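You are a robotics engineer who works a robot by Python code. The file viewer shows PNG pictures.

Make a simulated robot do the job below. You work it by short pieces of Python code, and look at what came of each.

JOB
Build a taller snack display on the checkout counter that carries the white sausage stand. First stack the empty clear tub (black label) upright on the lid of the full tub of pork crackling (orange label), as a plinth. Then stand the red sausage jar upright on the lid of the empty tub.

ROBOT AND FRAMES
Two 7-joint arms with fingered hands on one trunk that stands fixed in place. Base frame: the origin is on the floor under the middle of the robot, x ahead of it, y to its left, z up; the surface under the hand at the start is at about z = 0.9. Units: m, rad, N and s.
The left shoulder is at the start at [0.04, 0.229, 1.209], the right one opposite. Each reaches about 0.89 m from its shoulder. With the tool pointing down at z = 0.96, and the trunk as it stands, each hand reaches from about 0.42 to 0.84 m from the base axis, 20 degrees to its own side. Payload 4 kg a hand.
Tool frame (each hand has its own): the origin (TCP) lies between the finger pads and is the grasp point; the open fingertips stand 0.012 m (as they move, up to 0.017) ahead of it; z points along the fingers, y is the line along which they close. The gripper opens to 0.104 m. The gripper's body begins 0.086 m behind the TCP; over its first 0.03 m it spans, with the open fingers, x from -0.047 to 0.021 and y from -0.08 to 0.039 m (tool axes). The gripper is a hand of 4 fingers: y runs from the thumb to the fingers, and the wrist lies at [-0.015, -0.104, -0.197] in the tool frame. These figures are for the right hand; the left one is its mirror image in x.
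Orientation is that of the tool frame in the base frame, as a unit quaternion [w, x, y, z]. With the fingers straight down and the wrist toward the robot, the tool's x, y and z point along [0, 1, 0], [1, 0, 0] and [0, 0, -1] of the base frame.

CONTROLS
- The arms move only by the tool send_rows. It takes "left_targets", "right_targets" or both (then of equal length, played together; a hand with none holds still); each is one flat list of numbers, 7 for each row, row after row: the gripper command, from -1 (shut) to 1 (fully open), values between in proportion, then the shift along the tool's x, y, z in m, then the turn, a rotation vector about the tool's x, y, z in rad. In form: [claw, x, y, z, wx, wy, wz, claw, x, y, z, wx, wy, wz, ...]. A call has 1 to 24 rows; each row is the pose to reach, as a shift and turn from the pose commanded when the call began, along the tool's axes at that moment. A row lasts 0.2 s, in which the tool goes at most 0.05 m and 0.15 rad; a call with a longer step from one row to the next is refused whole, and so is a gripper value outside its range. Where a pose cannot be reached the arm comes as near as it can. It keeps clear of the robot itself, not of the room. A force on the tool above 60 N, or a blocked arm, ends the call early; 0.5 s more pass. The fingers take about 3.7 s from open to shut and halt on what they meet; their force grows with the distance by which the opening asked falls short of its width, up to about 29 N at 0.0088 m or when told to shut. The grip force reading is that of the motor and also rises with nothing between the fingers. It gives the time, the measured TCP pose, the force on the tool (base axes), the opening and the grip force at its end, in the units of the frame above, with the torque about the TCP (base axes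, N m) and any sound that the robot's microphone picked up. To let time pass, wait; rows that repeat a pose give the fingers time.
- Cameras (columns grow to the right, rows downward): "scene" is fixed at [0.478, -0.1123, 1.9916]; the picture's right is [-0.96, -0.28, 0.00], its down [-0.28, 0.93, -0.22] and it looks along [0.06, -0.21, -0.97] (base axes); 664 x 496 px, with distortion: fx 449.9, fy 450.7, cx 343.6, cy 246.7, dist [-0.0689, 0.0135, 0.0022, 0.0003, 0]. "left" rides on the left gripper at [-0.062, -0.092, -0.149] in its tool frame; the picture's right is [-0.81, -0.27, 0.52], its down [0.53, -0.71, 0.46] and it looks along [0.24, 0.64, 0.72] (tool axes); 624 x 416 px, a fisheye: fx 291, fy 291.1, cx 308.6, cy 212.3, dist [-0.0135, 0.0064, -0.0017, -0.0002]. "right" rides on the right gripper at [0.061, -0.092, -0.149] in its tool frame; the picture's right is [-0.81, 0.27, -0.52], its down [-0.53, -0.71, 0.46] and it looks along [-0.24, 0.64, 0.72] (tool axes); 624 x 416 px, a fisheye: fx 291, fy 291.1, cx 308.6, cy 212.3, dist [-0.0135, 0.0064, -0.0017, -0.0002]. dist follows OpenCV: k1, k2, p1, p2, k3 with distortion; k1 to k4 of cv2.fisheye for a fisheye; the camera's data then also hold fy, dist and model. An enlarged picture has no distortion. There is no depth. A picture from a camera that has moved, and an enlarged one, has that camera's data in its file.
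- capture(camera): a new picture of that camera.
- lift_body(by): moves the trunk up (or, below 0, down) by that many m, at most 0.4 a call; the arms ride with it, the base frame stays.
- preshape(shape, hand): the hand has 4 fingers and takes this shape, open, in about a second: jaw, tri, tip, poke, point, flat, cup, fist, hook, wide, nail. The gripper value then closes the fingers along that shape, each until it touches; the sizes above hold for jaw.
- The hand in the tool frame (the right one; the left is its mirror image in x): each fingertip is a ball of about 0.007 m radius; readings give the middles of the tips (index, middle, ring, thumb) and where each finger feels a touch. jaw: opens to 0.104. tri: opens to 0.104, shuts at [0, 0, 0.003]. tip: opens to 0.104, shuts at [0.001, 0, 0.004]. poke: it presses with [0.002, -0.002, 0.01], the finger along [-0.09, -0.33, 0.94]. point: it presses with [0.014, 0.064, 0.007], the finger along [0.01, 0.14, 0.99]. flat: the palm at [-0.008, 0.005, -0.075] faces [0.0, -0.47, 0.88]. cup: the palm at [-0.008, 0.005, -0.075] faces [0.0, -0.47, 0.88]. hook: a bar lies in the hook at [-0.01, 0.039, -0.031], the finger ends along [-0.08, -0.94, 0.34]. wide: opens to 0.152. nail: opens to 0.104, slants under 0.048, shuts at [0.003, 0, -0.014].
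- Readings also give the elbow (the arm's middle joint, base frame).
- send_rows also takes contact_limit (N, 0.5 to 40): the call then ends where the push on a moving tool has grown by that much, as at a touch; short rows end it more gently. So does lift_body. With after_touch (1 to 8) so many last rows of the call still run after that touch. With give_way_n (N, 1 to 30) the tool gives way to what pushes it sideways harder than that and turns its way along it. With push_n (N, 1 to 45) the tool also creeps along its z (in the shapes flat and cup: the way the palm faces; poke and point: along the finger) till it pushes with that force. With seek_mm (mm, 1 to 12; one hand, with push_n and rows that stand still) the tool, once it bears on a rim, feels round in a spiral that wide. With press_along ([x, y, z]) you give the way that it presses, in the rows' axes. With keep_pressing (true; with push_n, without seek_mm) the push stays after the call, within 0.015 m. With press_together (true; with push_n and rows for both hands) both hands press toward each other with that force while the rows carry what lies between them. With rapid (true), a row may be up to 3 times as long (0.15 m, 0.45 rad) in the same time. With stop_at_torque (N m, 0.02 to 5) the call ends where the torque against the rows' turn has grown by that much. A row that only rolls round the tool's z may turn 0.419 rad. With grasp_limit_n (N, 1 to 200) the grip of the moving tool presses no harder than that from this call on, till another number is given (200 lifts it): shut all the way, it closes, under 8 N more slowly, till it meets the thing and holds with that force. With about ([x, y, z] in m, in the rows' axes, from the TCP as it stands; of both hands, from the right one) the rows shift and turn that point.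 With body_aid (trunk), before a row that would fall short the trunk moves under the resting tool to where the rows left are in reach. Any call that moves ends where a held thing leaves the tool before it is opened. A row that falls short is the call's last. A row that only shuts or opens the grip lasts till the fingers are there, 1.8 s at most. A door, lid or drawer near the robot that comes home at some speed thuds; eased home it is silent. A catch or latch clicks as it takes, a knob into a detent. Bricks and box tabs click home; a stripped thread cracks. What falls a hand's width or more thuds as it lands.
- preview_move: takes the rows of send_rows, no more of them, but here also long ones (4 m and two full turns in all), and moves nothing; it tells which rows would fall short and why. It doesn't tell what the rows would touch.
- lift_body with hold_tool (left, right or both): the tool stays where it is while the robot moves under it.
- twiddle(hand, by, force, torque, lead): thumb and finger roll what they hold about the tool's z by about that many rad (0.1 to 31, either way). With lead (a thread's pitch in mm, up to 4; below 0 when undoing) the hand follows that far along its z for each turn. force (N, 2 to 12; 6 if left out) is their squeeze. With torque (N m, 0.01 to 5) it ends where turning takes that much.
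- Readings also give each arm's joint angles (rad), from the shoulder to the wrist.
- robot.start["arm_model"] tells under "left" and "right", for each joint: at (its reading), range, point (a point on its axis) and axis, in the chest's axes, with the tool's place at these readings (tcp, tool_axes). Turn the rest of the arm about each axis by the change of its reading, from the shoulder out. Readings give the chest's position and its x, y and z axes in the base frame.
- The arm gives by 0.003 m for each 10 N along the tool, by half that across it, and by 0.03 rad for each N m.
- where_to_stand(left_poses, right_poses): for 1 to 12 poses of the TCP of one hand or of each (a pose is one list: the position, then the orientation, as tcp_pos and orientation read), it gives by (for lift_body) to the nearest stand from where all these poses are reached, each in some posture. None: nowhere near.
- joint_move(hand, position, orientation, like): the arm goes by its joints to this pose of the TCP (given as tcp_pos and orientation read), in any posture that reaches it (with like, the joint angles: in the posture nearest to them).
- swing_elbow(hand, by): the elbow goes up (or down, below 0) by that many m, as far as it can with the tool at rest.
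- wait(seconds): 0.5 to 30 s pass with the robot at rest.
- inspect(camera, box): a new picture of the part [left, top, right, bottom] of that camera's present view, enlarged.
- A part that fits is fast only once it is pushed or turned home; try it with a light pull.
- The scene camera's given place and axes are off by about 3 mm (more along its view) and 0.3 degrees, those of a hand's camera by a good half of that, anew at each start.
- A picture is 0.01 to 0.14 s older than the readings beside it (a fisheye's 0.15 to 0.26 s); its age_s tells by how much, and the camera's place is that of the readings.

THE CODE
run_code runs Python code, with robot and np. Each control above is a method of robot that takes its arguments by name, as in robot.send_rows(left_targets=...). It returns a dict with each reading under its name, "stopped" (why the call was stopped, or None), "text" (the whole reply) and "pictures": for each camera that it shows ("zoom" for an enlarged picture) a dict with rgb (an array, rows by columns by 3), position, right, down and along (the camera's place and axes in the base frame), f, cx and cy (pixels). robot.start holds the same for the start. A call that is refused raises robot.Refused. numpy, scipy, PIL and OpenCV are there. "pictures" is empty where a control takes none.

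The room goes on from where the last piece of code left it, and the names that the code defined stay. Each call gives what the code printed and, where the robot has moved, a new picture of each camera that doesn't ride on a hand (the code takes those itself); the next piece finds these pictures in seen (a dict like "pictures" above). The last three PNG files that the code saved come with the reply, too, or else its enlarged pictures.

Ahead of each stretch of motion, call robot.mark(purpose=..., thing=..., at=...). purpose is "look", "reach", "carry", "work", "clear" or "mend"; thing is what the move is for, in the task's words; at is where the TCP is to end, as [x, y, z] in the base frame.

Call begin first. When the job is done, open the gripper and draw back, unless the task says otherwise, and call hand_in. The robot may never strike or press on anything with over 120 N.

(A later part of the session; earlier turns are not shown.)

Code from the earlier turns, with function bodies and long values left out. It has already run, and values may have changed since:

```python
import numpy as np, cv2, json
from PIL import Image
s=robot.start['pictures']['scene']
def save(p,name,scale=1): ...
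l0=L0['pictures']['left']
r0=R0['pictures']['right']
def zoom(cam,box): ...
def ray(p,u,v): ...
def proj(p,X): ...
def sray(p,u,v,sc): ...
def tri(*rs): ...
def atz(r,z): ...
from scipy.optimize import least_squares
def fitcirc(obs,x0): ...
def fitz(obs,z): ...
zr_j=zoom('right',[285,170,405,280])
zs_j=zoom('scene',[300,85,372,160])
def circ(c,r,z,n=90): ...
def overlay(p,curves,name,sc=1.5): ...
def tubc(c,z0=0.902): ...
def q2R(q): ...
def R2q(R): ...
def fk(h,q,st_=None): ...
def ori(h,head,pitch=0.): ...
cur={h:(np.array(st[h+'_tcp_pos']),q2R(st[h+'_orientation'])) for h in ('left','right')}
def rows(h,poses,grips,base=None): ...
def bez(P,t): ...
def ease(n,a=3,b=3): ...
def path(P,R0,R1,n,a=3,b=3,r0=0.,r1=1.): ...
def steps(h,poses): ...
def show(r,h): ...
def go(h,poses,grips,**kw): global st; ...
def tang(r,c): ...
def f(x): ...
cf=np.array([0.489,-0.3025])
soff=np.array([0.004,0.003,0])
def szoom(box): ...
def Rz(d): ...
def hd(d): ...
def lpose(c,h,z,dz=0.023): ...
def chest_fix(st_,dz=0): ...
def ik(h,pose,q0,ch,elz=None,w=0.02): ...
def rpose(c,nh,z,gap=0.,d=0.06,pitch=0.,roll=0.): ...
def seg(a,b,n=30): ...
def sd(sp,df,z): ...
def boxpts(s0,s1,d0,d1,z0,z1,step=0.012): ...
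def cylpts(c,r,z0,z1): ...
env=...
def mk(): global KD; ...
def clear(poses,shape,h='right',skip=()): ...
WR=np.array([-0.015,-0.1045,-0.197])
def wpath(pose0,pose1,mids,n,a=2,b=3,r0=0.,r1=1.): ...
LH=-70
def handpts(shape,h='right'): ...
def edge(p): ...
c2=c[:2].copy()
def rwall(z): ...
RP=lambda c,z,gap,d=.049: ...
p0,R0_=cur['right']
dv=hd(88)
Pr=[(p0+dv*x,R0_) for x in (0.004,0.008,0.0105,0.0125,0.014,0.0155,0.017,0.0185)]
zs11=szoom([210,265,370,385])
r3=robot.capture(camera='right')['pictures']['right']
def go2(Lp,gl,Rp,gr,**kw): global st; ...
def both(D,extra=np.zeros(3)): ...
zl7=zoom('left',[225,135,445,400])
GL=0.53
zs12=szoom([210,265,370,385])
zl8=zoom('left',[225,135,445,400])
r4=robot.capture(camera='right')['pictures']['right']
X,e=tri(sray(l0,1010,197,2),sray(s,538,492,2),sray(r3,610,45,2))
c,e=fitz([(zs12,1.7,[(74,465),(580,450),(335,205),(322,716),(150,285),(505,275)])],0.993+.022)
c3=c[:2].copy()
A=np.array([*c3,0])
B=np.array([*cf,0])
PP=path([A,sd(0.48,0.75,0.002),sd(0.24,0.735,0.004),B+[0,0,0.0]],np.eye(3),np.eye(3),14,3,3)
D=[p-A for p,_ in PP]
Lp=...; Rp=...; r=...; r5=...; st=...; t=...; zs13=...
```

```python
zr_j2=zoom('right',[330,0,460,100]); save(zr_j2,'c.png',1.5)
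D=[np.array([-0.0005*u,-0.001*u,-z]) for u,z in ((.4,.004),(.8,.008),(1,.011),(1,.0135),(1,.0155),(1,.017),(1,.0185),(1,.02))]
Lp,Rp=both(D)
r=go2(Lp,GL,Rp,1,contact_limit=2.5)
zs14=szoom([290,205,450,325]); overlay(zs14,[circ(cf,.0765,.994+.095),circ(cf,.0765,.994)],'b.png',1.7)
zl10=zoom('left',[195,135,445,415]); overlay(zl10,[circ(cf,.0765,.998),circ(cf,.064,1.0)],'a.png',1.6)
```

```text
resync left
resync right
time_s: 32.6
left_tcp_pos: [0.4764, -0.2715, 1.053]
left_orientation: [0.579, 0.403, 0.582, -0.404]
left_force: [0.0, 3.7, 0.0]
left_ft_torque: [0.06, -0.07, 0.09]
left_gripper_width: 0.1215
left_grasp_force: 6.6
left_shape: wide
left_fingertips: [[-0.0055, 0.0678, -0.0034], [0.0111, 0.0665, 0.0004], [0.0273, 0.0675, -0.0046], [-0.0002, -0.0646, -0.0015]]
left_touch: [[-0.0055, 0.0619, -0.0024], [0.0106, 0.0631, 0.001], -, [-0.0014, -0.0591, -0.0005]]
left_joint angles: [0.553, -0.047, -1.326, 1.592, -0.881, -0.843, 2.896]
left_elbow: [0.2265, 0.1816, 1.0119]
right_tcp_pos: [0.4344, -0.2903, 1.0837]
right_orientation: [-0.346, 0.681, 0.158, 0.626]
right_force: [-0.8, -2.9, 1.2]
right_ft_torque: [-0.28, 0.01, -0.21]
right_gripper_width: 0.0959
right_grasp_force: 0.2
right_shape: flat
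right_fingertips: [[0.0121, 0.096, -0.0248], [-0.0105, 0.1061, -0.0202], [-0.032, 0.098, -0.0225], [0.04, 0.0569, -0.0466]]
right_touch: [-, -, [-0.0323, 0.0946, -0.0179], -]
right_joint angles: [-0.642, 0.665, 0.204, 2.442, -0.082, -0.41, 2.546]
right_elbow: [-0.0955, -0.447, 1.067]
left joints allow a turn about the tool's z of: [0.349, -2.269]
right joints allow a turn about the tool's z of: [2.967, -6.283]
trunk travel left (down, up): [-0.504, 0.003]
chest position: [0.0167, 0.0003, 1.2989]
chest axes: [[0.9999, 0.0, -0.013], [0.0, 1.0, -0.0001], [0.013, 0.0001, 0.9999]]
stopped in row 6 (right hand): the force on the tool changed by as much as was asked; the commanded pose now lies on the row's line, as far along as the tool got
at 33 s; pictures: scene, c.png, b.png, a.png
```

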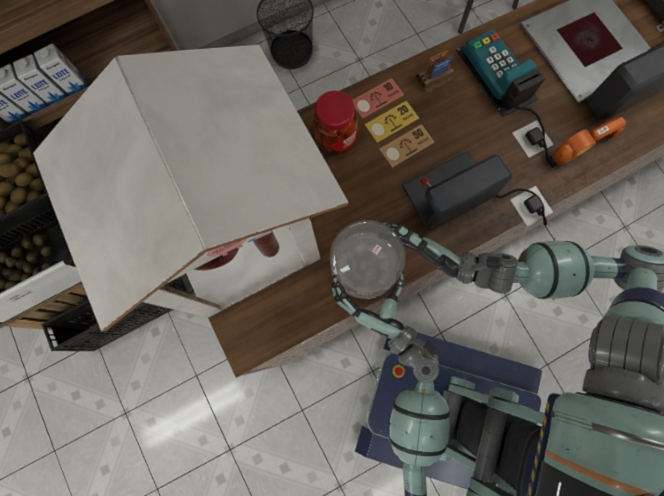

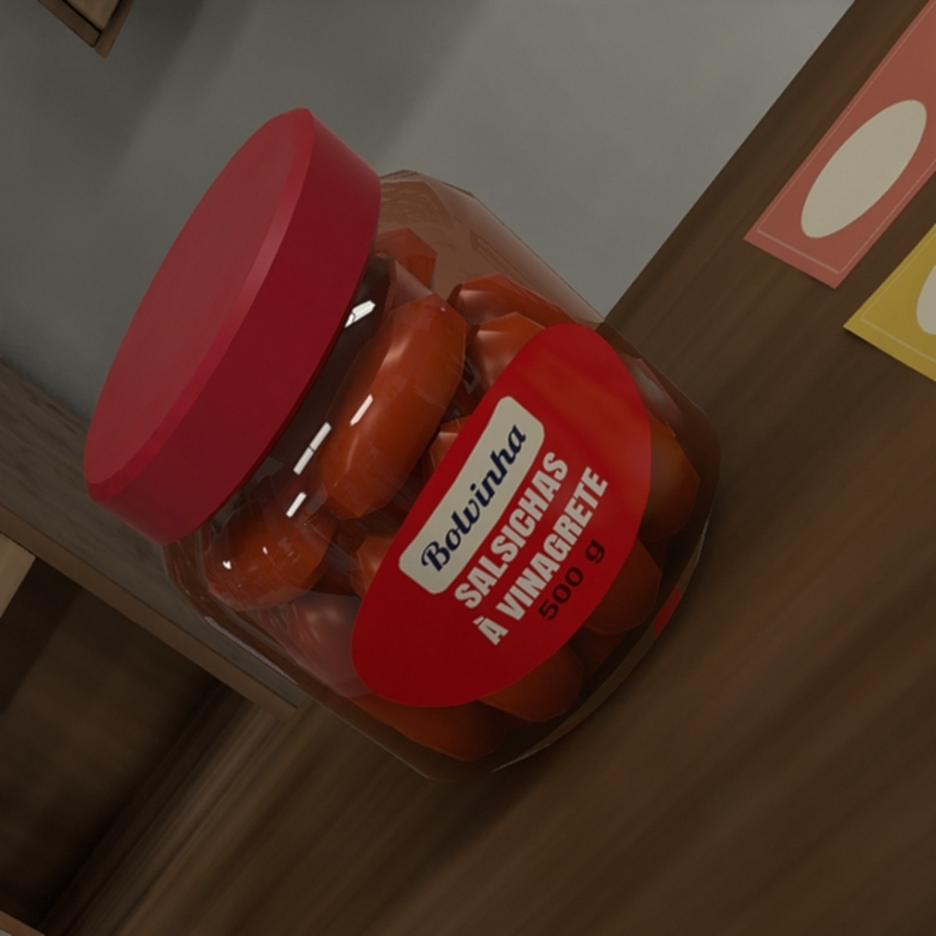

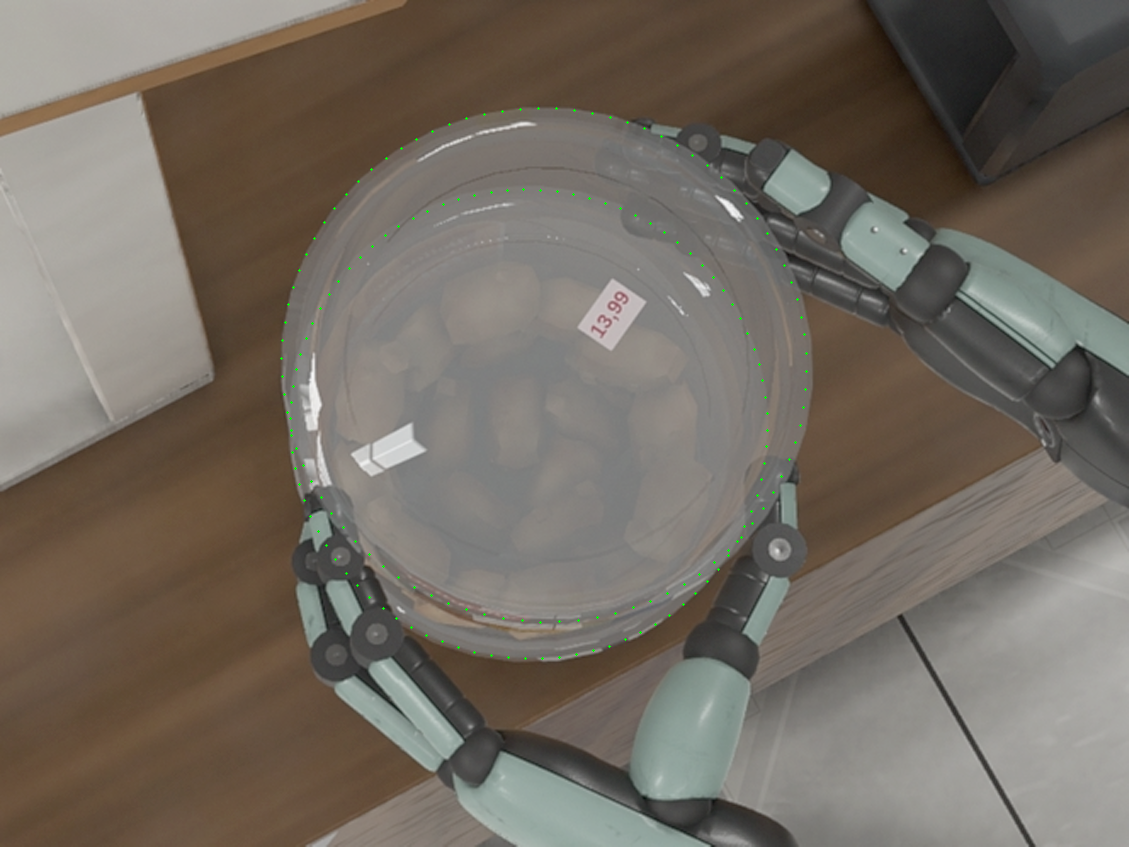

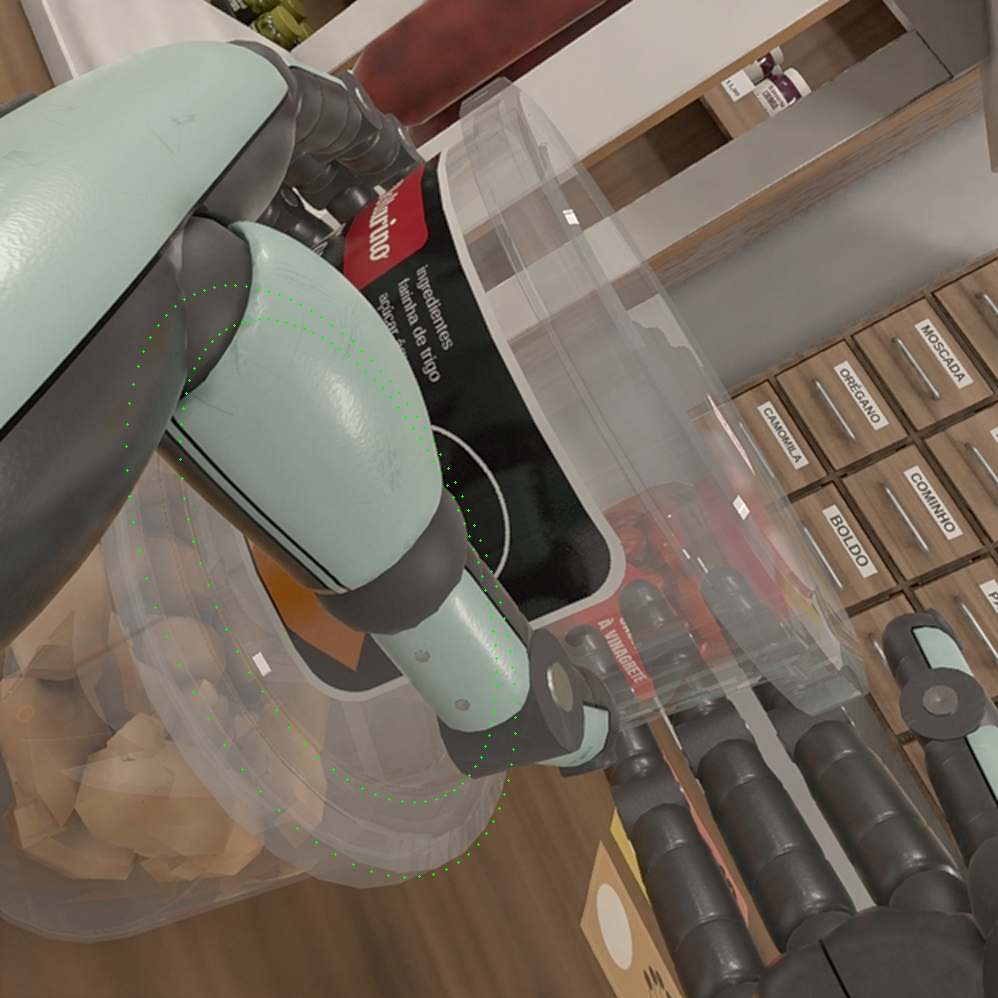

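```python
zs_j2=dict(zs_j); zs_j2['position']=zs_j['position']+soff
lid_t=[sray(zr_j2,345,143,1.5),sray(zr_j2,130,522,1.5)]
body_t=[sray(zr_j2,580,300,1.5),sray(zr_j2,325,703,1.5)]
top_s=[sray(zs_j2,u,v,1.5) for u,v in [(302,225),(485,55),(672,215),(490,387),(350,340),(620,335)]]
top_r=[sray(zr_j2,u,v,1.5) for u,v in [(85,470),(150,282),(230,165),(295,110),(255,270),(170,412)]]
def f(x):
    return [np.hypot(*(atz(r,x[2])[:2]-x[:2]))-x[3] for r in top_s]+[.3*(np.hypot(*(atz(r,x[2])[:2]-x[:2]))-x[3]) for r in top_r]+[tang(r,x)[0]-x[4] for r in lid_t]+[tang(r,x)[0]-x[5] for r in body_t]
o=least_squares(f,[.657,-.624,1.06,.044,.046,.055]); print(o.x,o.fun); cj=o.x[:2]
for uv in [(310,112),(92,497),(380,178),(165,545),(415,172),(165,580),(475,195),(207,620),(712,425),(430,780),(720,470)]:
    print(uv,np.round(tang(sray(zr_j2,*uv,1.5),cj),4))
print('B',tri(sray(zs_j2,594,563,1.5),sray(zr_j,291,518,1.5),sray(zr_j2,433,558,1.5)))
print('roof corner',tri((sray(s,696,405,2)[0]+soff,sray(s,696,405,2)[1]),sray(r0,535,28,2),sray(r5,186,232,2)))
print('roof back corner',tri((sray(s,519,90,2)[0]+soff,sray(s,519,90,2)[1]),sray(r0,877,158,2),sray(r5,403,18,2)))
print('sticker',tri(sray(zs13,609,303,1.7),sray(r5,579,413,2)), 'before',tri(sray(zs11,396,404,1.7),sray(r3,581,421,2)))
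```

```text
[ 0.6585 -0.625   1.056   0.0432  0.0453  0.0539] [-0.0015  0.0018  0.0023 -0.0017 -0.0012  0.0002  0.0002  0.0001 -0.0014
 -0.0003  0.0008  0.0006 -0.0013  0.0013 -0.0017  0.0017]
(310, 112) [0.0438 1.0523]
(92, 497) [0.047  1.0532]
(380, 178) [0.0435 1.0285]
(165, 545) [0.0462 1.0276]
(415, 172) [0.0487 1.0219]
(165, 580) [0.0532 1.0226]
(475, 195) [0.0531 1.0056]
(207, 620) [0.0554 1.0052]
(712, 425) [0.0521 0.9102]
(430, 780) [0.0564 0.9112]
(720, 470) [0.0464 0.8983]
B (array([ 0.6191, -0.5861,  0.9799]), [0.0006, 0.0012, 0.0015])
roof corner (array([ 0.5417, -0.334 ,  1.2934]), [0.0015, 0.0018, 0.0028])
roof back corner (array([ 0.7817, -0.5731,  1.2953]), [0.0041, 0.0011, 0.0043])
sticker (array([ 0.4753, -0.319 ,  1.1077]), [0.0008, 0.0008]) before (array([ 0.6623, -0.1139,  0.997 ]), [0.0015, 0.0015])
at 33 s; pictures: none, as the robot has not moved
```

```python
cj=np.array([0.6592,-0.624])
env['jar']=np.vstack([cylpts(cj,.054,.9,1.01),cylpts(cj,.05,1.022,1.023),cylpts(cj,.0453,1.026,1.056)])
env['empty']=np.vstack([cylpts(cf,.077,1.085,1.096),cylpts(cf,.069,1.0,1.08)]); env.pop('lefthand',None)
env['device']=np.vstack([boxpts(-0.37,-0.08,0.80,0.905,0.9,1.05),cylpts([.412,-.518],.013,1.02,1.045)])
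mk()
def armpts(pts):
    e,w,f5=pts[3],pts[5],pts[4]; u=(f5-w)/np.linalg.norm(f5-w)
    S=[[*w,0.052]]+[[*(w+u*t),0.072] for t in (0.10,0.12,0.14,0.16)]+[[*p,0.03] for p in seg(f5,e,4)]+[[*e,0.065]]+[[*p,0.045] for p in seg(e,pts[2],5)]
    return np.array(S)
def aclear(pts):
    S=armpts(pts); d={k:(t.query(S[:,:3])[0]-S[:,3]).min() for k,t in KD.items()}; k=min(d,key=d.get); return k,round(float(d[k]),3)
ch=chest_fix(st); qn=np.array(st['right_joint angles']); SH=np.array([0.057,-0.229,1.299])
def jpose(c,h,p,z,e=0.003): return (np.array([*c,z])-e*hd(h),ori('right',h,p))
for p in (35,42):
  for h in (15,25,35,45):
    pose=jpose(cj,h,p,.997); w=pose[0]+pose[1]@WR
    print('p',p,'h',h,'wrist',w.round(3),np.linalg.norm(w-SH).round(3),clear([pose],'wide',skip=('jar',)))
    for elz in (1.15,1.2,1.25,1.3):
        q,e,pts=ik('right',pose,np.array([1.0,1.3,-1.2,1.0,0.6,-0.5,2.2]),ch,elz=elz,w=0.002)
        print('    ',q.round(2),round(e,3),pts[3].round(2),aclear(pts))
for p in (35,42):
  for h in (45,55,65,75):
    pose=jpose(cf,h,p,1.205); w=pose[0]+pose[1]@WR
    print('PLACE p',p,'h',h,'wrist',w.round(3),np.linalg.norm(w-SH).round(3),clear([pose],'wide',skip=('jar',)))
    for elz in (1.15,1.3):
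        q,e,pts=ik('right',pose,np.array([.5,1.5,-.3,2.3,1.2,-0.5,1.6]),ch,elz=elz,w=0.002)
        print('    ',q.round(2),round(e,3),pts[3].round(2),aclear(pts))
```

```text
p 35 h 15 wrist [ 0.465 -0.568  1.098] 0.567 {'counter': (0.068, 0), 'device': (0.045, 0)}
     [ 0.44  1.08 -0.48  1.27  0.33 -0.54  2.12] 0.0 [ 0.16 -0.53  1.15] ('device', -0.009)
     [ 0.73  1.21 -1.01  1.27  0.24 -0.48  2.5 ] 0.0 [ 0.17 -0.54  1.2 ] ('device', 0.01)
     [ 1.26  1.24 -1.76  1.27  0.11 -0.45  2.93] 0.0 [ 0.19 -0.55  1.25] ('device', 0.029)
     [ 1.32  1.24 -1.85  1.27  0.1  -0.45  2.97] 0.002 [ 0.19 -0.54  1.25] ('device', 0.032)
p 35 h 25 wrist [ 0.458 -0.602  1.098] 0.584 {'counter': (0.068, 0), 'device': (0.064, 0)}
     [ 0.44  1.07 -0.43  1.17  0.78 -0.37  1.58] 0.0 [ 0.16 -0.53  1.15] ('device', -0.007)
     [ 0.72  1.21 -0.97  1.17  0.58 -0.25  2.08] 0.0 [ 0.16 -0.54  1.2 ] ('device', 0.015)
     [ 1.25  1.25 -1.76  1.17 -0.01 -0.19  2.96] 0.0 [ 0.18 -0.55  1.25] ('device', 0.034)
     [ 1.27  1.25 -1.78  1.17 -0.01 -0.19  2.97] 0.002 [ 0.19 -0.55  1.25] ('device', 0.035)
p 35 h 35 wrist [ 0.458 -0.638  1.098] 0.607 {'counter': (0.068, 0)}
     [ 0.5   1.04 -0.4   1.01  1.5  -0.39  0.73] 0.0 [ 0.17 -0.52  1.15] ('device', -0.006)
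     [ 0.76  1.19 -0.99  1.01  1.94 -0.19  0.62] 0.0 [ 0.17 -0.54  1.2 ] ('device', 0.02)
     [ 1.08  1.22 -1.52  1.02  2.83 -0.09 -0.05] 0.001 [ 0.19 -0.54  1.23] ('device', 0.036)
     [ 1.1   1.23 -1.53  1.02  2.83 -0.09 -0.05] 0.002 [ 0.19 -0.54  1.23] ('device', 0.036)
p 35 h 45 wrist [ 0.463 -0.672  1.098] 0.634 {'counter': (0.068, 0)}
     [ 0.92  1.13 -1.17  0.77 -0.45  0.44  2.97] 0.002 [ 0.2  -0.53  1.2 ] ('device', 0.029)
     [ 0.93  1.13 -1.19  0.77 -0.44  0.43  2.97] 0.0 [ 0.2  -0.53  1.2 ] ('device', 0.031)
     [ 1.38  1.11 -2.1   0.77  0.52  0.44  2.47] 0.0 [ 0.23 -0.53  1.25] ('device', 0.056)
     [ 1.55  1.04 -2.54  0.78  0.97  0.52  2.27] 0.001 [ 0.25 -0.52  1.27] ('device', 0.065)
p 42 h 15 wrist [ 0.478 -0.564  1.118] 0.568 {'device': (0.065, 0)}
     [ 0.49  1.05 -0.46  1.27  0.44 -0.67  1.9 ] 0.0 [ 0.17 -0.52  1.15] ('device', 0.004)
     [ 0.76  1.19 -0.96  1.27  0.45 -0.59  2.2 ] 0.0 [ 0.17 -0.54  1.2 ] ('device', 0.025)
     [ 1.25  1.23 -1.67  1.27  0.41 -0.51  2.53] 0.0 [ 0.19 -0.54  1.25] ('device', 0.043)
     [ 1.72  1.15 -2.39  1.27  0.29 -0.44  2.96] 0.0 [ 0.22 -0.53  1.3 ] ('device', 0.051)
p 42 h 25 wrist [ 0.471 -0.597  1.118] 0.582 {}
     [ 0.48  1.05 -0.4   1.18  0.76 -0.54  1.48] 0.0 [ 0.16 -0.52  1.15] ('device', 0.004)
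     [ 0.74  1.2  -0.92  1.18  0.76 -0.4   1.79] 0.0 [ 0.17 -0.54  1.2 ] ('device', 0.028)
     [ 1.24  1.25 -1.67  1.18  0.6  -0.28  2.24] 0.0 [ 0.19 -0.55  1.25] ('device', 0.047)
     [ 1.68  1.17 -2.35  1.18  0.15 -0.21  2.97] 0.0 [ 0.21 -0.54  1.29] ('device', 0.063)
p 42 h 35 wrist [ 0.469 -0.63   1.118] 0.603 {}
     [ 0.53  1.03 -0.36  1.04  1.23 -0.51  0.88] 0.0 [ 0.17 -0.52  1.15] ('device', 0.005)
     [ 0.77  1.18 -0.93  1.04  1.46 -0.32  0.99] 0.0 [ 0.18 -0.54  1.2 ] ('device', 0.032)
     [ 1.25  1.23 -1.7   1.04  1.85 -0.13  0.92] 0.0 [ 0.19 -0.54  1.25] ('device', 0.054)
     [ 1.51  1.19 -2.11  1.05  2.83 -0.05  0.1 ] 0.001 [ 0.21 -0.54  1.27] ('device', 0.063)
p 42 h 45 wrist [ 0.473 -0.663  1.118] 0.628 {}
     [ 0.63  0.97 -0.3   0.84  1.57 -0.66  0.32] 0.0 [ 0.2  -0.51  1.15] ('device', 0.004)
     [ 0.86  1.12 -0.97  0.84  2.12 -0.45  0.21] 0.0 [ 0.2  -0.53  1.2 ] ('device', 0.037)
     [ 1.24  1.16 -1.7   0.84  2.83 -0.34 -0.15] 0.0 [ 0.21 -0.53  1.24] ('device', 0.061)
     [ 1.25  1.17 -1.71  0.84  2.83 -0.34 -0.14] 0.001 [ 0.21 -0.53  1.24] ('device', 0.061)
PLACE p 35 h 45 wrist [ 0.293 -0.351  1.306] 0.266 {'roof': (0.058, 0)}
     [ 2.63  1.69 -2.54  2.48  0.7  -0.98  2.2 ] 0.014 [ 0.07 -0.57  1.27] ('device', 0.182)
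     [ 1.33  1.63 -1.29  2.48  0.65 -0.92  2.33] 0.014 [ 0.07 -0.57  1.3 ] ('empty', 0.192)
PLACE p 35 h 55 wrist [ 0.304 -0.384  1.306] 0.292 {'roof': (0.05, 0), 'postR': (0.065, 0)}
     [ 2.68  1.79 -2.54  2.42  0.92 -0.86  1.86] 0.005 [ 0.05 -0.57  1.24] ('device', 0.164)
     [ 1.51  1.68 -1.47  2.42  0.83 -0.7   2.06] 0.0 [ 0.05 -0.57  1.3 ] ('roof', 0.192)
PLACE p 35 h 65 wrist [ 0.321 -0.415  1.306] 0.323 {'roof': (0.042, 0), 'postR': (0.05, 0), 'gable': (0.062, 0)}
     [ 2.7   1.81 -2.54  2.31  1.22 -0.75  1.49] 0.005 [ 0.05 -0.57  1.23] ('device', 0.156)
     [ 1.52  1.69 -1.48  2.31  1.18 -0.53  1.64] 0.0 [ 0.05 -0.57  1.3 ] ('roof', 0.184)
PLACE p 35 h 75 wrist [ 0.343 -0.443  1.306] 0.357 {'roof': (0.036, 0), 'postR': (0.036, 0), 'gable': (0.051, 0)}
     [ 2.68  1.76 -2.54  2.19  1.57 -0.68  1.1 ] 0.005 [ 0.06 -0.57  1.24] ('device', 0.157)
     [ 1.48  1.67 -1.45  2.19  1.67 -0.48  1.08] 0.0 [ 0.06 -0.57  1.3 ] ('roof', 0.175)
PLACE p 42 h 45 wrist [ 0.302 -0.341  1.326] 0.271 {'roof': (0.053, 0)}
     [ 0.24  1.08  0.11  2.48  0.78 -1.46  1.81] 0.002 [ 0.12 -0.53  1.15] ('device', 0.081)
     [ 0.42  1.57 -0.3   2.48  0.79 -1.08  2.2 ] 0.002 [ 0.09 -0.57  1.3 ] ('roof', 0.191)
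PLACE p 42 h 55 wrist [ 0.312 -0.373  1.326] 0.294 {'roof': (0.045, 0), 'postR': (0.063, 0)}
     [ 2.71  1.69 -2.54  2.41  0.97 -0.95  1.85] 0.006 [ 0.07 -0.57  1.27] ('device', 0.187)
     [ 1.46  1.63 -1.35  2.41  0.94 -0.86  1.95] 0.0 [ 0.07 -0.57  1.3 ] ('roof', 0.185)
PLACE p 42 h 65 wrist [ 0.327 -0.403  1.326] 0.322 {'roof': (0.036, 0), 'postR': (0.048, 0), 'gable': (0.06, 0)}
     [ 2.72  1.73 -2.54  2.32  1.21 -0.84  1.51] 0.006 [ 0.06 -0.57  1.26] ('device', 0.177)
     [ 1.51  1.65 -1.41  2.31  1.2  -0.7   1.59] 0.0 [ 0.06 -0.57  1.3 ] ('roof', 0.178)
PLACE p 42 h 75 wrist [ 0.347 -0.429  1.326] 0.353 {'roof': (0.03, 0), 'postR': (0.034, 0), 'gable': (0.049, 0)}
     [ 2.71  1.7  -2.54  2.21  1.5  -0.76  1.15] 0.006 [ 0.07 -0.57  1.26] ('roof', 0.171)
     [ 1.47  1.63 -1.37  2.2   1.55 -0.63  1.17] 0.0 [ 0.07 -0.57  1.3 ] ('roof', 0.169)
at 33 s; pictures: none, as the robot has not moved
```

```python
JH,JP=22,40
gj=jpose(cj,JH,JP,.997); RJ=gj[1]
prej=(gj[0]-0.135*RJ[:,2]+[0,0,0.025],RJ)
pl,Rl=cur['left']; pr,Rr=cur['right']
Lp0=[(pl+[0,0,-.002],Rl),(pl+[0,0,-.003],Rl),(pl+[0,0,-.003]-0.002*Rl[:,2],Rl),(pl+[0,0,-.003]-0.008*Rl[:,2],Rl)]
Rp0=[(pr-hd(85)*x,Rr) for x in (0.002,0.007,0.014,0.023)]
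gl0=[0.6,0.7,0.8,0.9]
parkL=np.array([0.45,-0.06,1.07])
Lp1=path([Lp0[-1][0],Lp0[-1][0]-0.1*Rl[:,2],parkL],Rl,Rl,14,1,3)
w0=Rp0[-1][0]+Rr@WR; print(w0)
Rp1=wpath(Rp0[-1],prej,[w0+[0.012,-0.04,0.07],[0.27,-0.48,1.25]],14,1,2,r0=0.1)
Lp=Lp0+Lp1; Rp=Rp0+Rp1; gl=gl0+[1]*14
print(steps('left',Lp),steps('right',Rp),min(np.linalg.norm(p+R@WR-SH) for p,R in Rp))
print(clear(Rp[3:],'flat'),clear(Lp[4:],'wide','left'),clear([prej],'wide'))
print(robot.preview_move(left_targets=rows('left',Lp,gl),right_targets=rows('right',Rp,1))['text'])
for elz in (1.05,1.15):
  q=qn.copy(); out=[]
  for pose in Rp[3::2]+[prej]:
    q,e,pts=ik('right',pose,q,ch,elz=elz,w=0.005); out.append((pts[3].round(2).tolist(),aclear(pts)))
  print(out,q)
```

```text
[ 0.2158 -0.3674  1.0933]
(np.float64(0.017367827275265278), 1.462431470222451e-16) (np.float64(0.035969302952731846), 0.07130632103941693) 0.28618863577633447
{'device': (0.042, 2), 'full': (0.028, 0), 'empty': (0.011, 0)} {'full': (0.032, 0), 'empty': (0.025, 0)} {}
every row is in reach
left fingertips at the last pose, as now bent (base frame): [[0.515, -0.037, 1.075], [0.515, -0.04, 1.058], [0.514, -0.036, 1.042], [0.39, -0.083, 1.069]]
right fingertips at the last pose, as now bent (base frame): [[0.59, -0.756, 1.126], [0.584, -0.769, 1.105], [0.566, -0.766, 1.091], [0.576, -0.72, 1.162]]
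[([-0.09, -0.42, 1.05], ('plug', 0.098)), ([-0.08, -0.43, 1.05], ('plug', 0.091)), ([-0.05, -0.44, 1.05], ('plug', 0.082)), ([-0.01, -0.46, 1.05], ('device', 0.072)), ([0.03, -0.47, 1.05], ('device', 0.049)), ([0.08, -0.47, 1.05], ('device', 0.022)), ([0.14, -0.46, 1.05], ('device', 0.006)), ([0.19, -0.44, 1.05], ('device', 0.004)), ([0.2, -0.43, 1.05], ('device', 0.003))] [ 0.449   0.5512  0.7452  1.5538  0.4801 -1.2778  0.7384]
[([-0.08, -0.49, 1.11], ('plug', 0.087)), ([-0.07, -0.51, 1.15], ('plug', 0.099)), ([-0.06, -0.52, 1.15], ('device', 0.1)), ([-0.04, -0.52, 1.15], ('device', 0.09)), ([-0.01, -0.53, 1.15], ('device', 0.082)), ([0.02, -0.54, 1.15], ('device', 0.07)), ([0.06, -0.54, 1.15], ('device', 0.06)), ([0.08, -0.54, 1.15], ('device', 0.057)), ([0.08, -0.54, 1.15], ('device', 0.057))] [-0.0449  1.094   0.3936  1.5537  0.8457 -0.8427  1.3522]
at 33 s; pictures: scene
```

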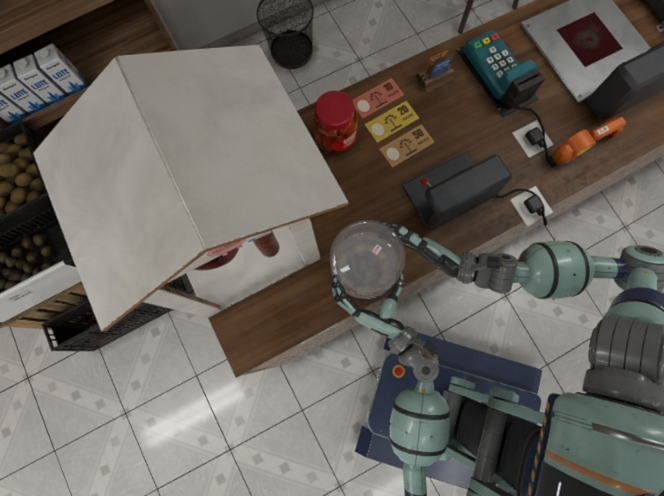

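```python
prej=(gj[0]-0.16*RJ[:,2]+[0,0,0.04],RJ)
Rp1=wpath(Rp0[-1],prej,[w0+[0.012,-0.04,0.08],[0.265,-0.48,1.27]],13,1,2,r0=0.1)
Lp1=path([Lp0[-1][0],Lp0[-1][0]-0.1*Rl[:,2],parkL],Rl,Rl,13,1,3)
Lp=Lp0+Lp1; Rp=Rp0+Rp1; gl=gl0+[1]*13
print(steps('left',Lp),steps('right',Rp),min(np.linalg.norm(p+R@WR-SH) for p,R in Rp),clear(Rp[3:],'flat'),clear([prej],'wide'))
t=robot.preview_move(left_targets=rows('left',Lp,gl),right_targets=rows('right',Rp,1))['text']; print(t)
if t.startswith('every'):
    robot.mark(purpose='clear',thing='empty clear tub (black label)',at=[*map(float,parkL)])
    r=go2(Lp,gl,Rp,1)
    zs15=szoom([290,205,450,325]); overlay(zs15,[circ(cf,.0765,.994+.096),circ(cf,.0765,.994)],'b.png',1.7)
    l6=robot.capture(camera='left')['pictures']['left']; save(l6,'a.png',2)
    r6=robot.capture(camera='right')['pictures']['right']; save(r6,'c.png',2)
```

```text
(np.float64(0.01894652238597675), 1.462431470222451e-16) (np.float64(0.040228962453457424), 0.07750687069501824) 0.28480185317543083 {'device': (0.044, 2), 'full': (0.028, 0), 'empty': (0.011, 0)} {}
every row is in reach
left fingertips at the last pose, as now bent (base frame): [[0.515, -0.037, 1.075], [0.515, -0.04, 1.058], [0.514, -0.036, 1.042], [0.39, -0.083, 1.069]]
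right fingertips at the last pose, as now bent (base frame): [[0.572, -0.763, 1.157], [0.566, -0.777, 1.136], [0.548, -0.774, 1.122], [0.559, -0.728, 1.193]]
time_s: 36.6
left_tcp_pos: [0.4502, -0.0628, 1.0696]
left_orientation: [0.579, 0.405, 0.58, -0.406]
left_force: [0.2, 0.6, 0.4]
left_ft_torque: [0.05, -0.01, 0.0]
left_gripper_width: 0.1515
left_grasp_force: 0.1
left_shape: wide
left_fingertips: [[-0.0064, 0.0831, -0.0134], [0.0105, 0.083, -0.013], [0.0278, 0.0847, -0.0164], [0.0, -0.0834, -0.0155]]
left_joint angles: [0.204, 0.45, -0.949, 2.176, -0.644, -0.609, 2.569]
left_elbow: [0.1242, 0.3576, 0.9879]
right_tcp_pos: [0.5459, -0.6698, 1.1352]
right_orientation: [-0.091, 0.889, 0.175, 0.414]
right_force: [0.5, -0.2, 0.1]
right_ft_torque: [0.02, -0.02, 0.0]
right_gripper_width: 0.0959
right_grasp_force: 0.1
right_shape: flat
right_fingertips: [[0.0121, 0.096, -0.0248], [-0.0105, 0.1061, -0.0202], [-0.0336, 0.0959, -0.024], [0.04, 0.0569, -0.0466]]
right_joint angles: [-0.822, 1.415, 0.822, 1.571, 1.061, -0.581, 1.597]
right_elbow: [0.0276, -0.5718, 1.2624]
left joints allow a turn about the tool's z of: [0.349, -2.269]
right joints allow a turn about the tool's z of: [1.745, -0.349]
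trunk travel left (down, up): [-0.504, 0.003]
chest position: [0.0165, -0.0002, 1.297]
chest axes: [[0.9999, 0.0, -0.013], [0.0, 1.0, 0.0002], [0.013, -0.0002, 0.9999]]
at 37 s; pictures: scene, b.png, a.png, c.png
```

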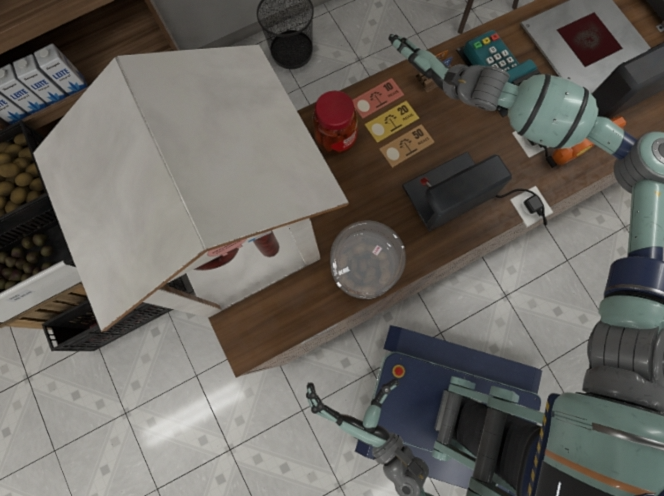

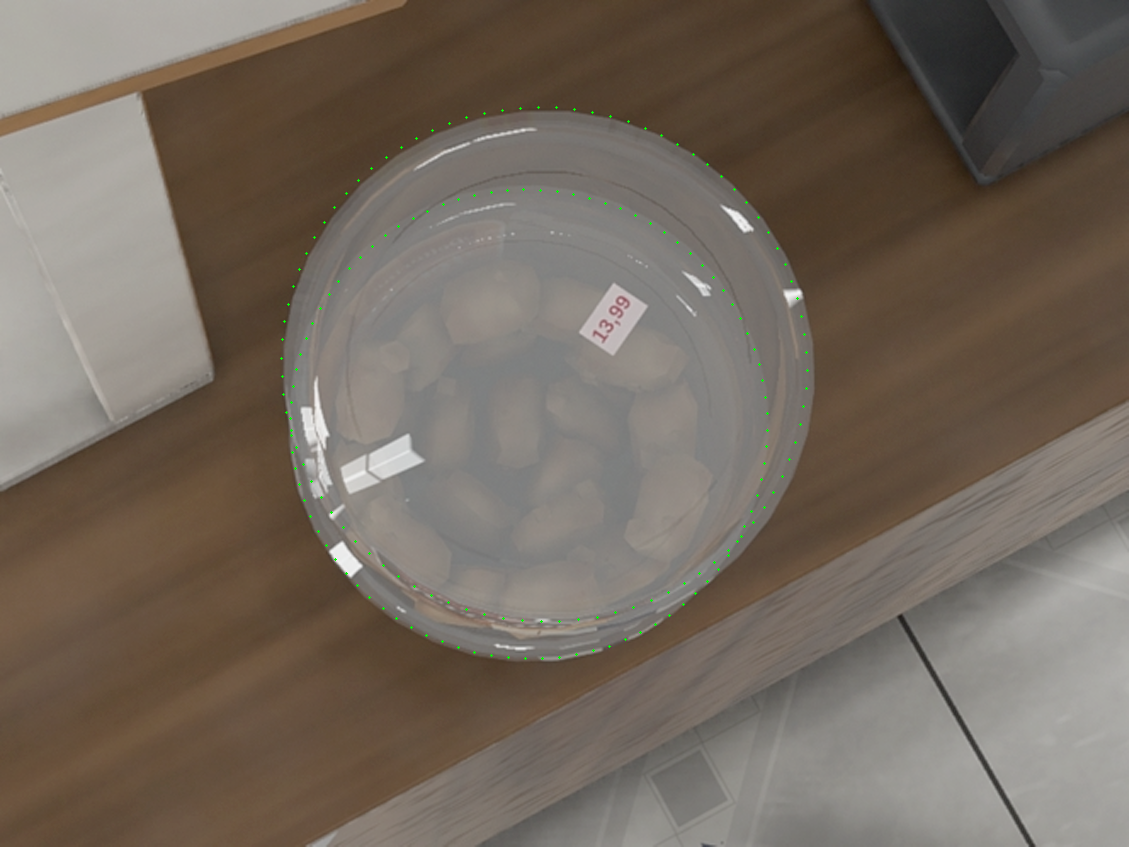

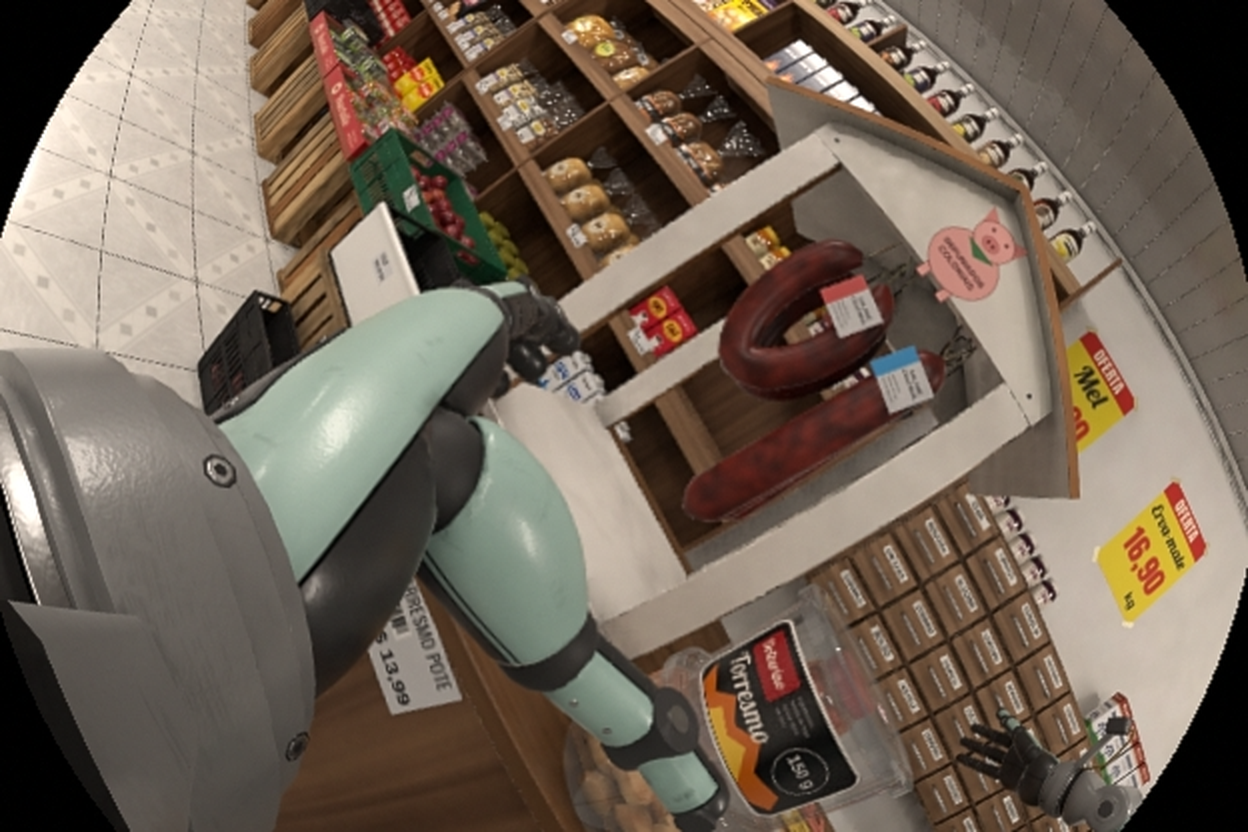

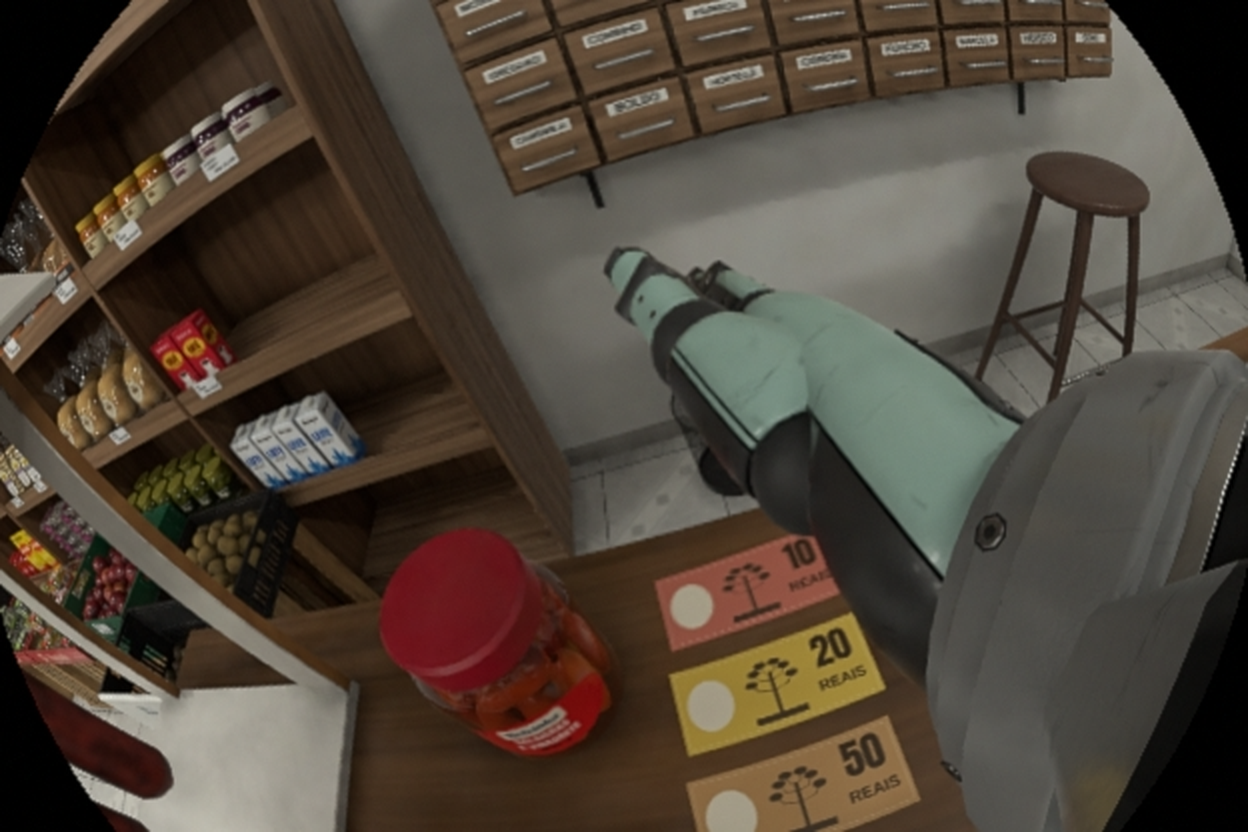

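```python
def jarc(c,z0=0.902): return [circ(c,.0432,z0+.154),circ(c,.0453,z0+.126),circ(c,.054,z0+.103),circ(c,.054,z0+.009)]
zr_j3=zoom('right',[175,250,325,395]); overlay(zr_j3,jarc(cj),'a.png',1.6)
zl11=zoom('left',[320,280,470,416]); overlay(zl11,[circ(cf,.0762,.998),circ(cf,.0762,1.094)],'b.png',1.6)
print('sticker',tri(sray(zs15,613,319,1.7),sray(l6,868,660,2)))
print('roof corner',tri((sray(s,696,405,2)[0]+soff,sray(s,696,405,2)[1]),sray(l6,1072,497,2)))
```

```text
sticker (array([ 0.4876, -0.3079,  1.1039]), [0.0168, 0.0168])
roof corner (array([ 0.5423, -0.3359,  1.2924]), [0.0, 0.0])
at 37 s; pictures: a.png, b.png
```

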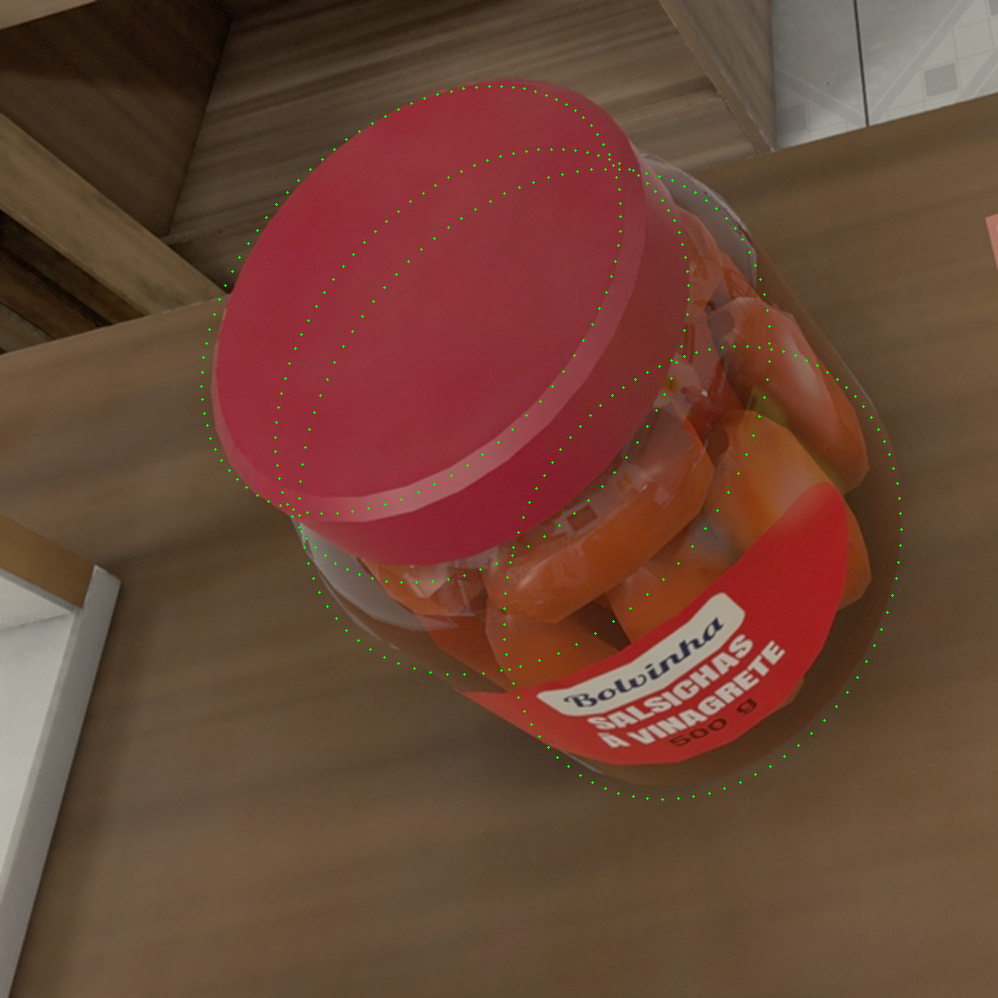

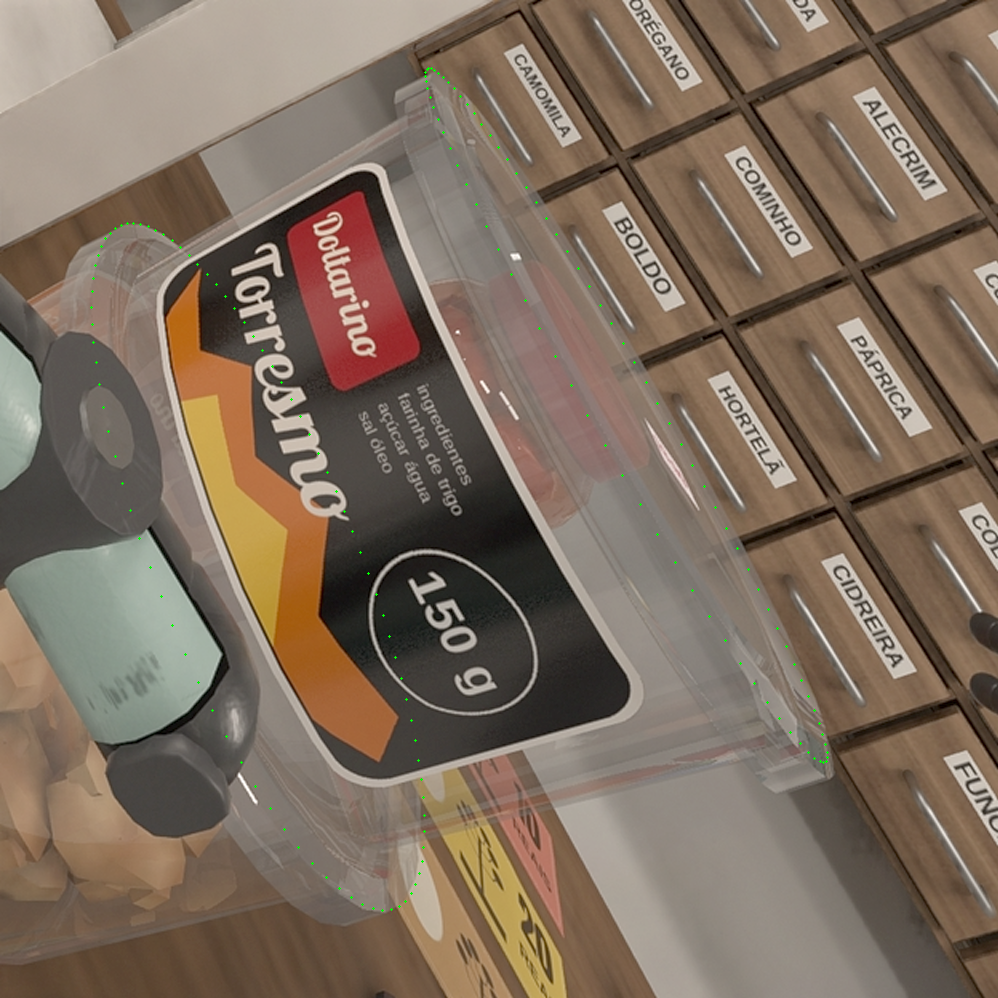

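```python
lid_t2=[sray(zr_j3,655,185,1.6),sray(zr_j3,290,515,1.6)]; body_t2=[sray(zr_j3,810,315,1.6),sray(zr_j3,490,711,1.6)]
top_r2=[sray(zr_j3,u,v,1.6) for u,v in [(217,380),(310,175),(500,80),(628,215),(540,403),(350,498)]]
def f(x):
    return [.5*(np.hypot(*(atz(r,x[2])[:2]-x[:2]))-x[3]) for r in top_s]+[(np.hypot(*(atz(r,x[2])[:2]-x[:2]))-x[3]) for r in top_r2]+[tang(r,x)[0]-x[4] for r in lid_t+lid_t2]+[tang(r,x)[0]-x[5] for r in body_t+body_t2]
o=least_squares(f,[.657,-.624,1.06,.044,.046,.055]); print(o.x,np.abs(o.fun).max()); cj=o.x[:2]
cu=np.array([0.488,-0.3022])
gj=jpose(cj,JH,JP,.996,e=0.003); RJ=gj[1]
p0,R0_=cur['right']
Pr=path([p0,gj[0]-0.10*RJ[:,2],gj[0]-0.05*RJ[:,2],gj[0]],R0_,RJ,10,1,4)
print(steps('right',Pr),clear(Pr,'wide'))
t=robot.preview_move(right_targets=rows('right',Pr,1))['text']; print(t)
if t.startswith('every') and np.linalg.norm(cj-[.6592,-.624])<0.005:
    robot.mark(purpose='reach',thing='red sausage jar',at=[*map(float,gj[0])])
    r=robot.preshape(shape='wide',hand='right'); print(r['right_fingertips'],r['right_gripper_width'])
    r=go('right',Pr,1)
    zs16=szoom([295,70,455,190]); overlay(zs16,jarc(cj),'b.png',1.7)
    r7=robot.capture(camera='right')['pictures']['right']; save(r7,'c.png',2)
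    print(aclear(fk('right',st['right_joint angles'],chest_fix(st))[2]))
```

```text
[ 0.6604 -0.6258  1.0541  0.043   0.0451  0.0544] 0.002010739779817125
(np.float64(0.025393568228530575), 0.0) {'jar': (0.001, 9), 'counter': (0.069, 9), 'device': (0.069, 9)}
every row is in reach
right fingertips at the last pose, as now bent (base frame): [[0.686, -0.716, 1.014], [0.68, -0.729, 0.993], [0.661, -0.727, 0.979], [0.673, -0.68, 1.05]]
[[0.0063, 0.0822, -0.0139], [-0.0112, 0.085, -0.0127], [-0.0281, 0.085, -0.017], [0.0103, -0.0735, -0.0084]] 0.1268
stopped: None
time_s: 41.7
right_tcp_pos: [0.6613, -0.6235, 0.9893]
right_orientation: [-0.093, 0.888, 0.175, 0.415]
right_force: [-0.4, -0.7, 1.1]
right_ft_torque: [0.01, 0.0, -0.01]
right_gripper_width: 0.1518
right_grasp_force: 0.0
right_shape: wide
right_fingertips: [[0.0063, 0.0822, -0.0139], [-0.0113, 0.0832, -0.0132], [-0.0268, 0.0829, -0.0174], [0.0, -0.0845, -0.0148]]
right_joint angles: [0.431, 0.956, -0.23, 1.178, 0.684, -0.578, 1.45]
right_elbow: [0.1526, -0.5069, 1.1238]
right joints allow a turn about the tool's z of: [1.222, -0.349]
trunk travel left (down, up): [-0.504, 0.003]
chest position: [0.017, -0.0, 1.2966]
chest axes: [[0.9999, -0.0001, -0.0134], [0.0001, 1.0, 0.0], [0.0134, 0.0, 0.9999]]
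('device', -0.016)
at 42 s; pictures: scene, b.png, c.png
```

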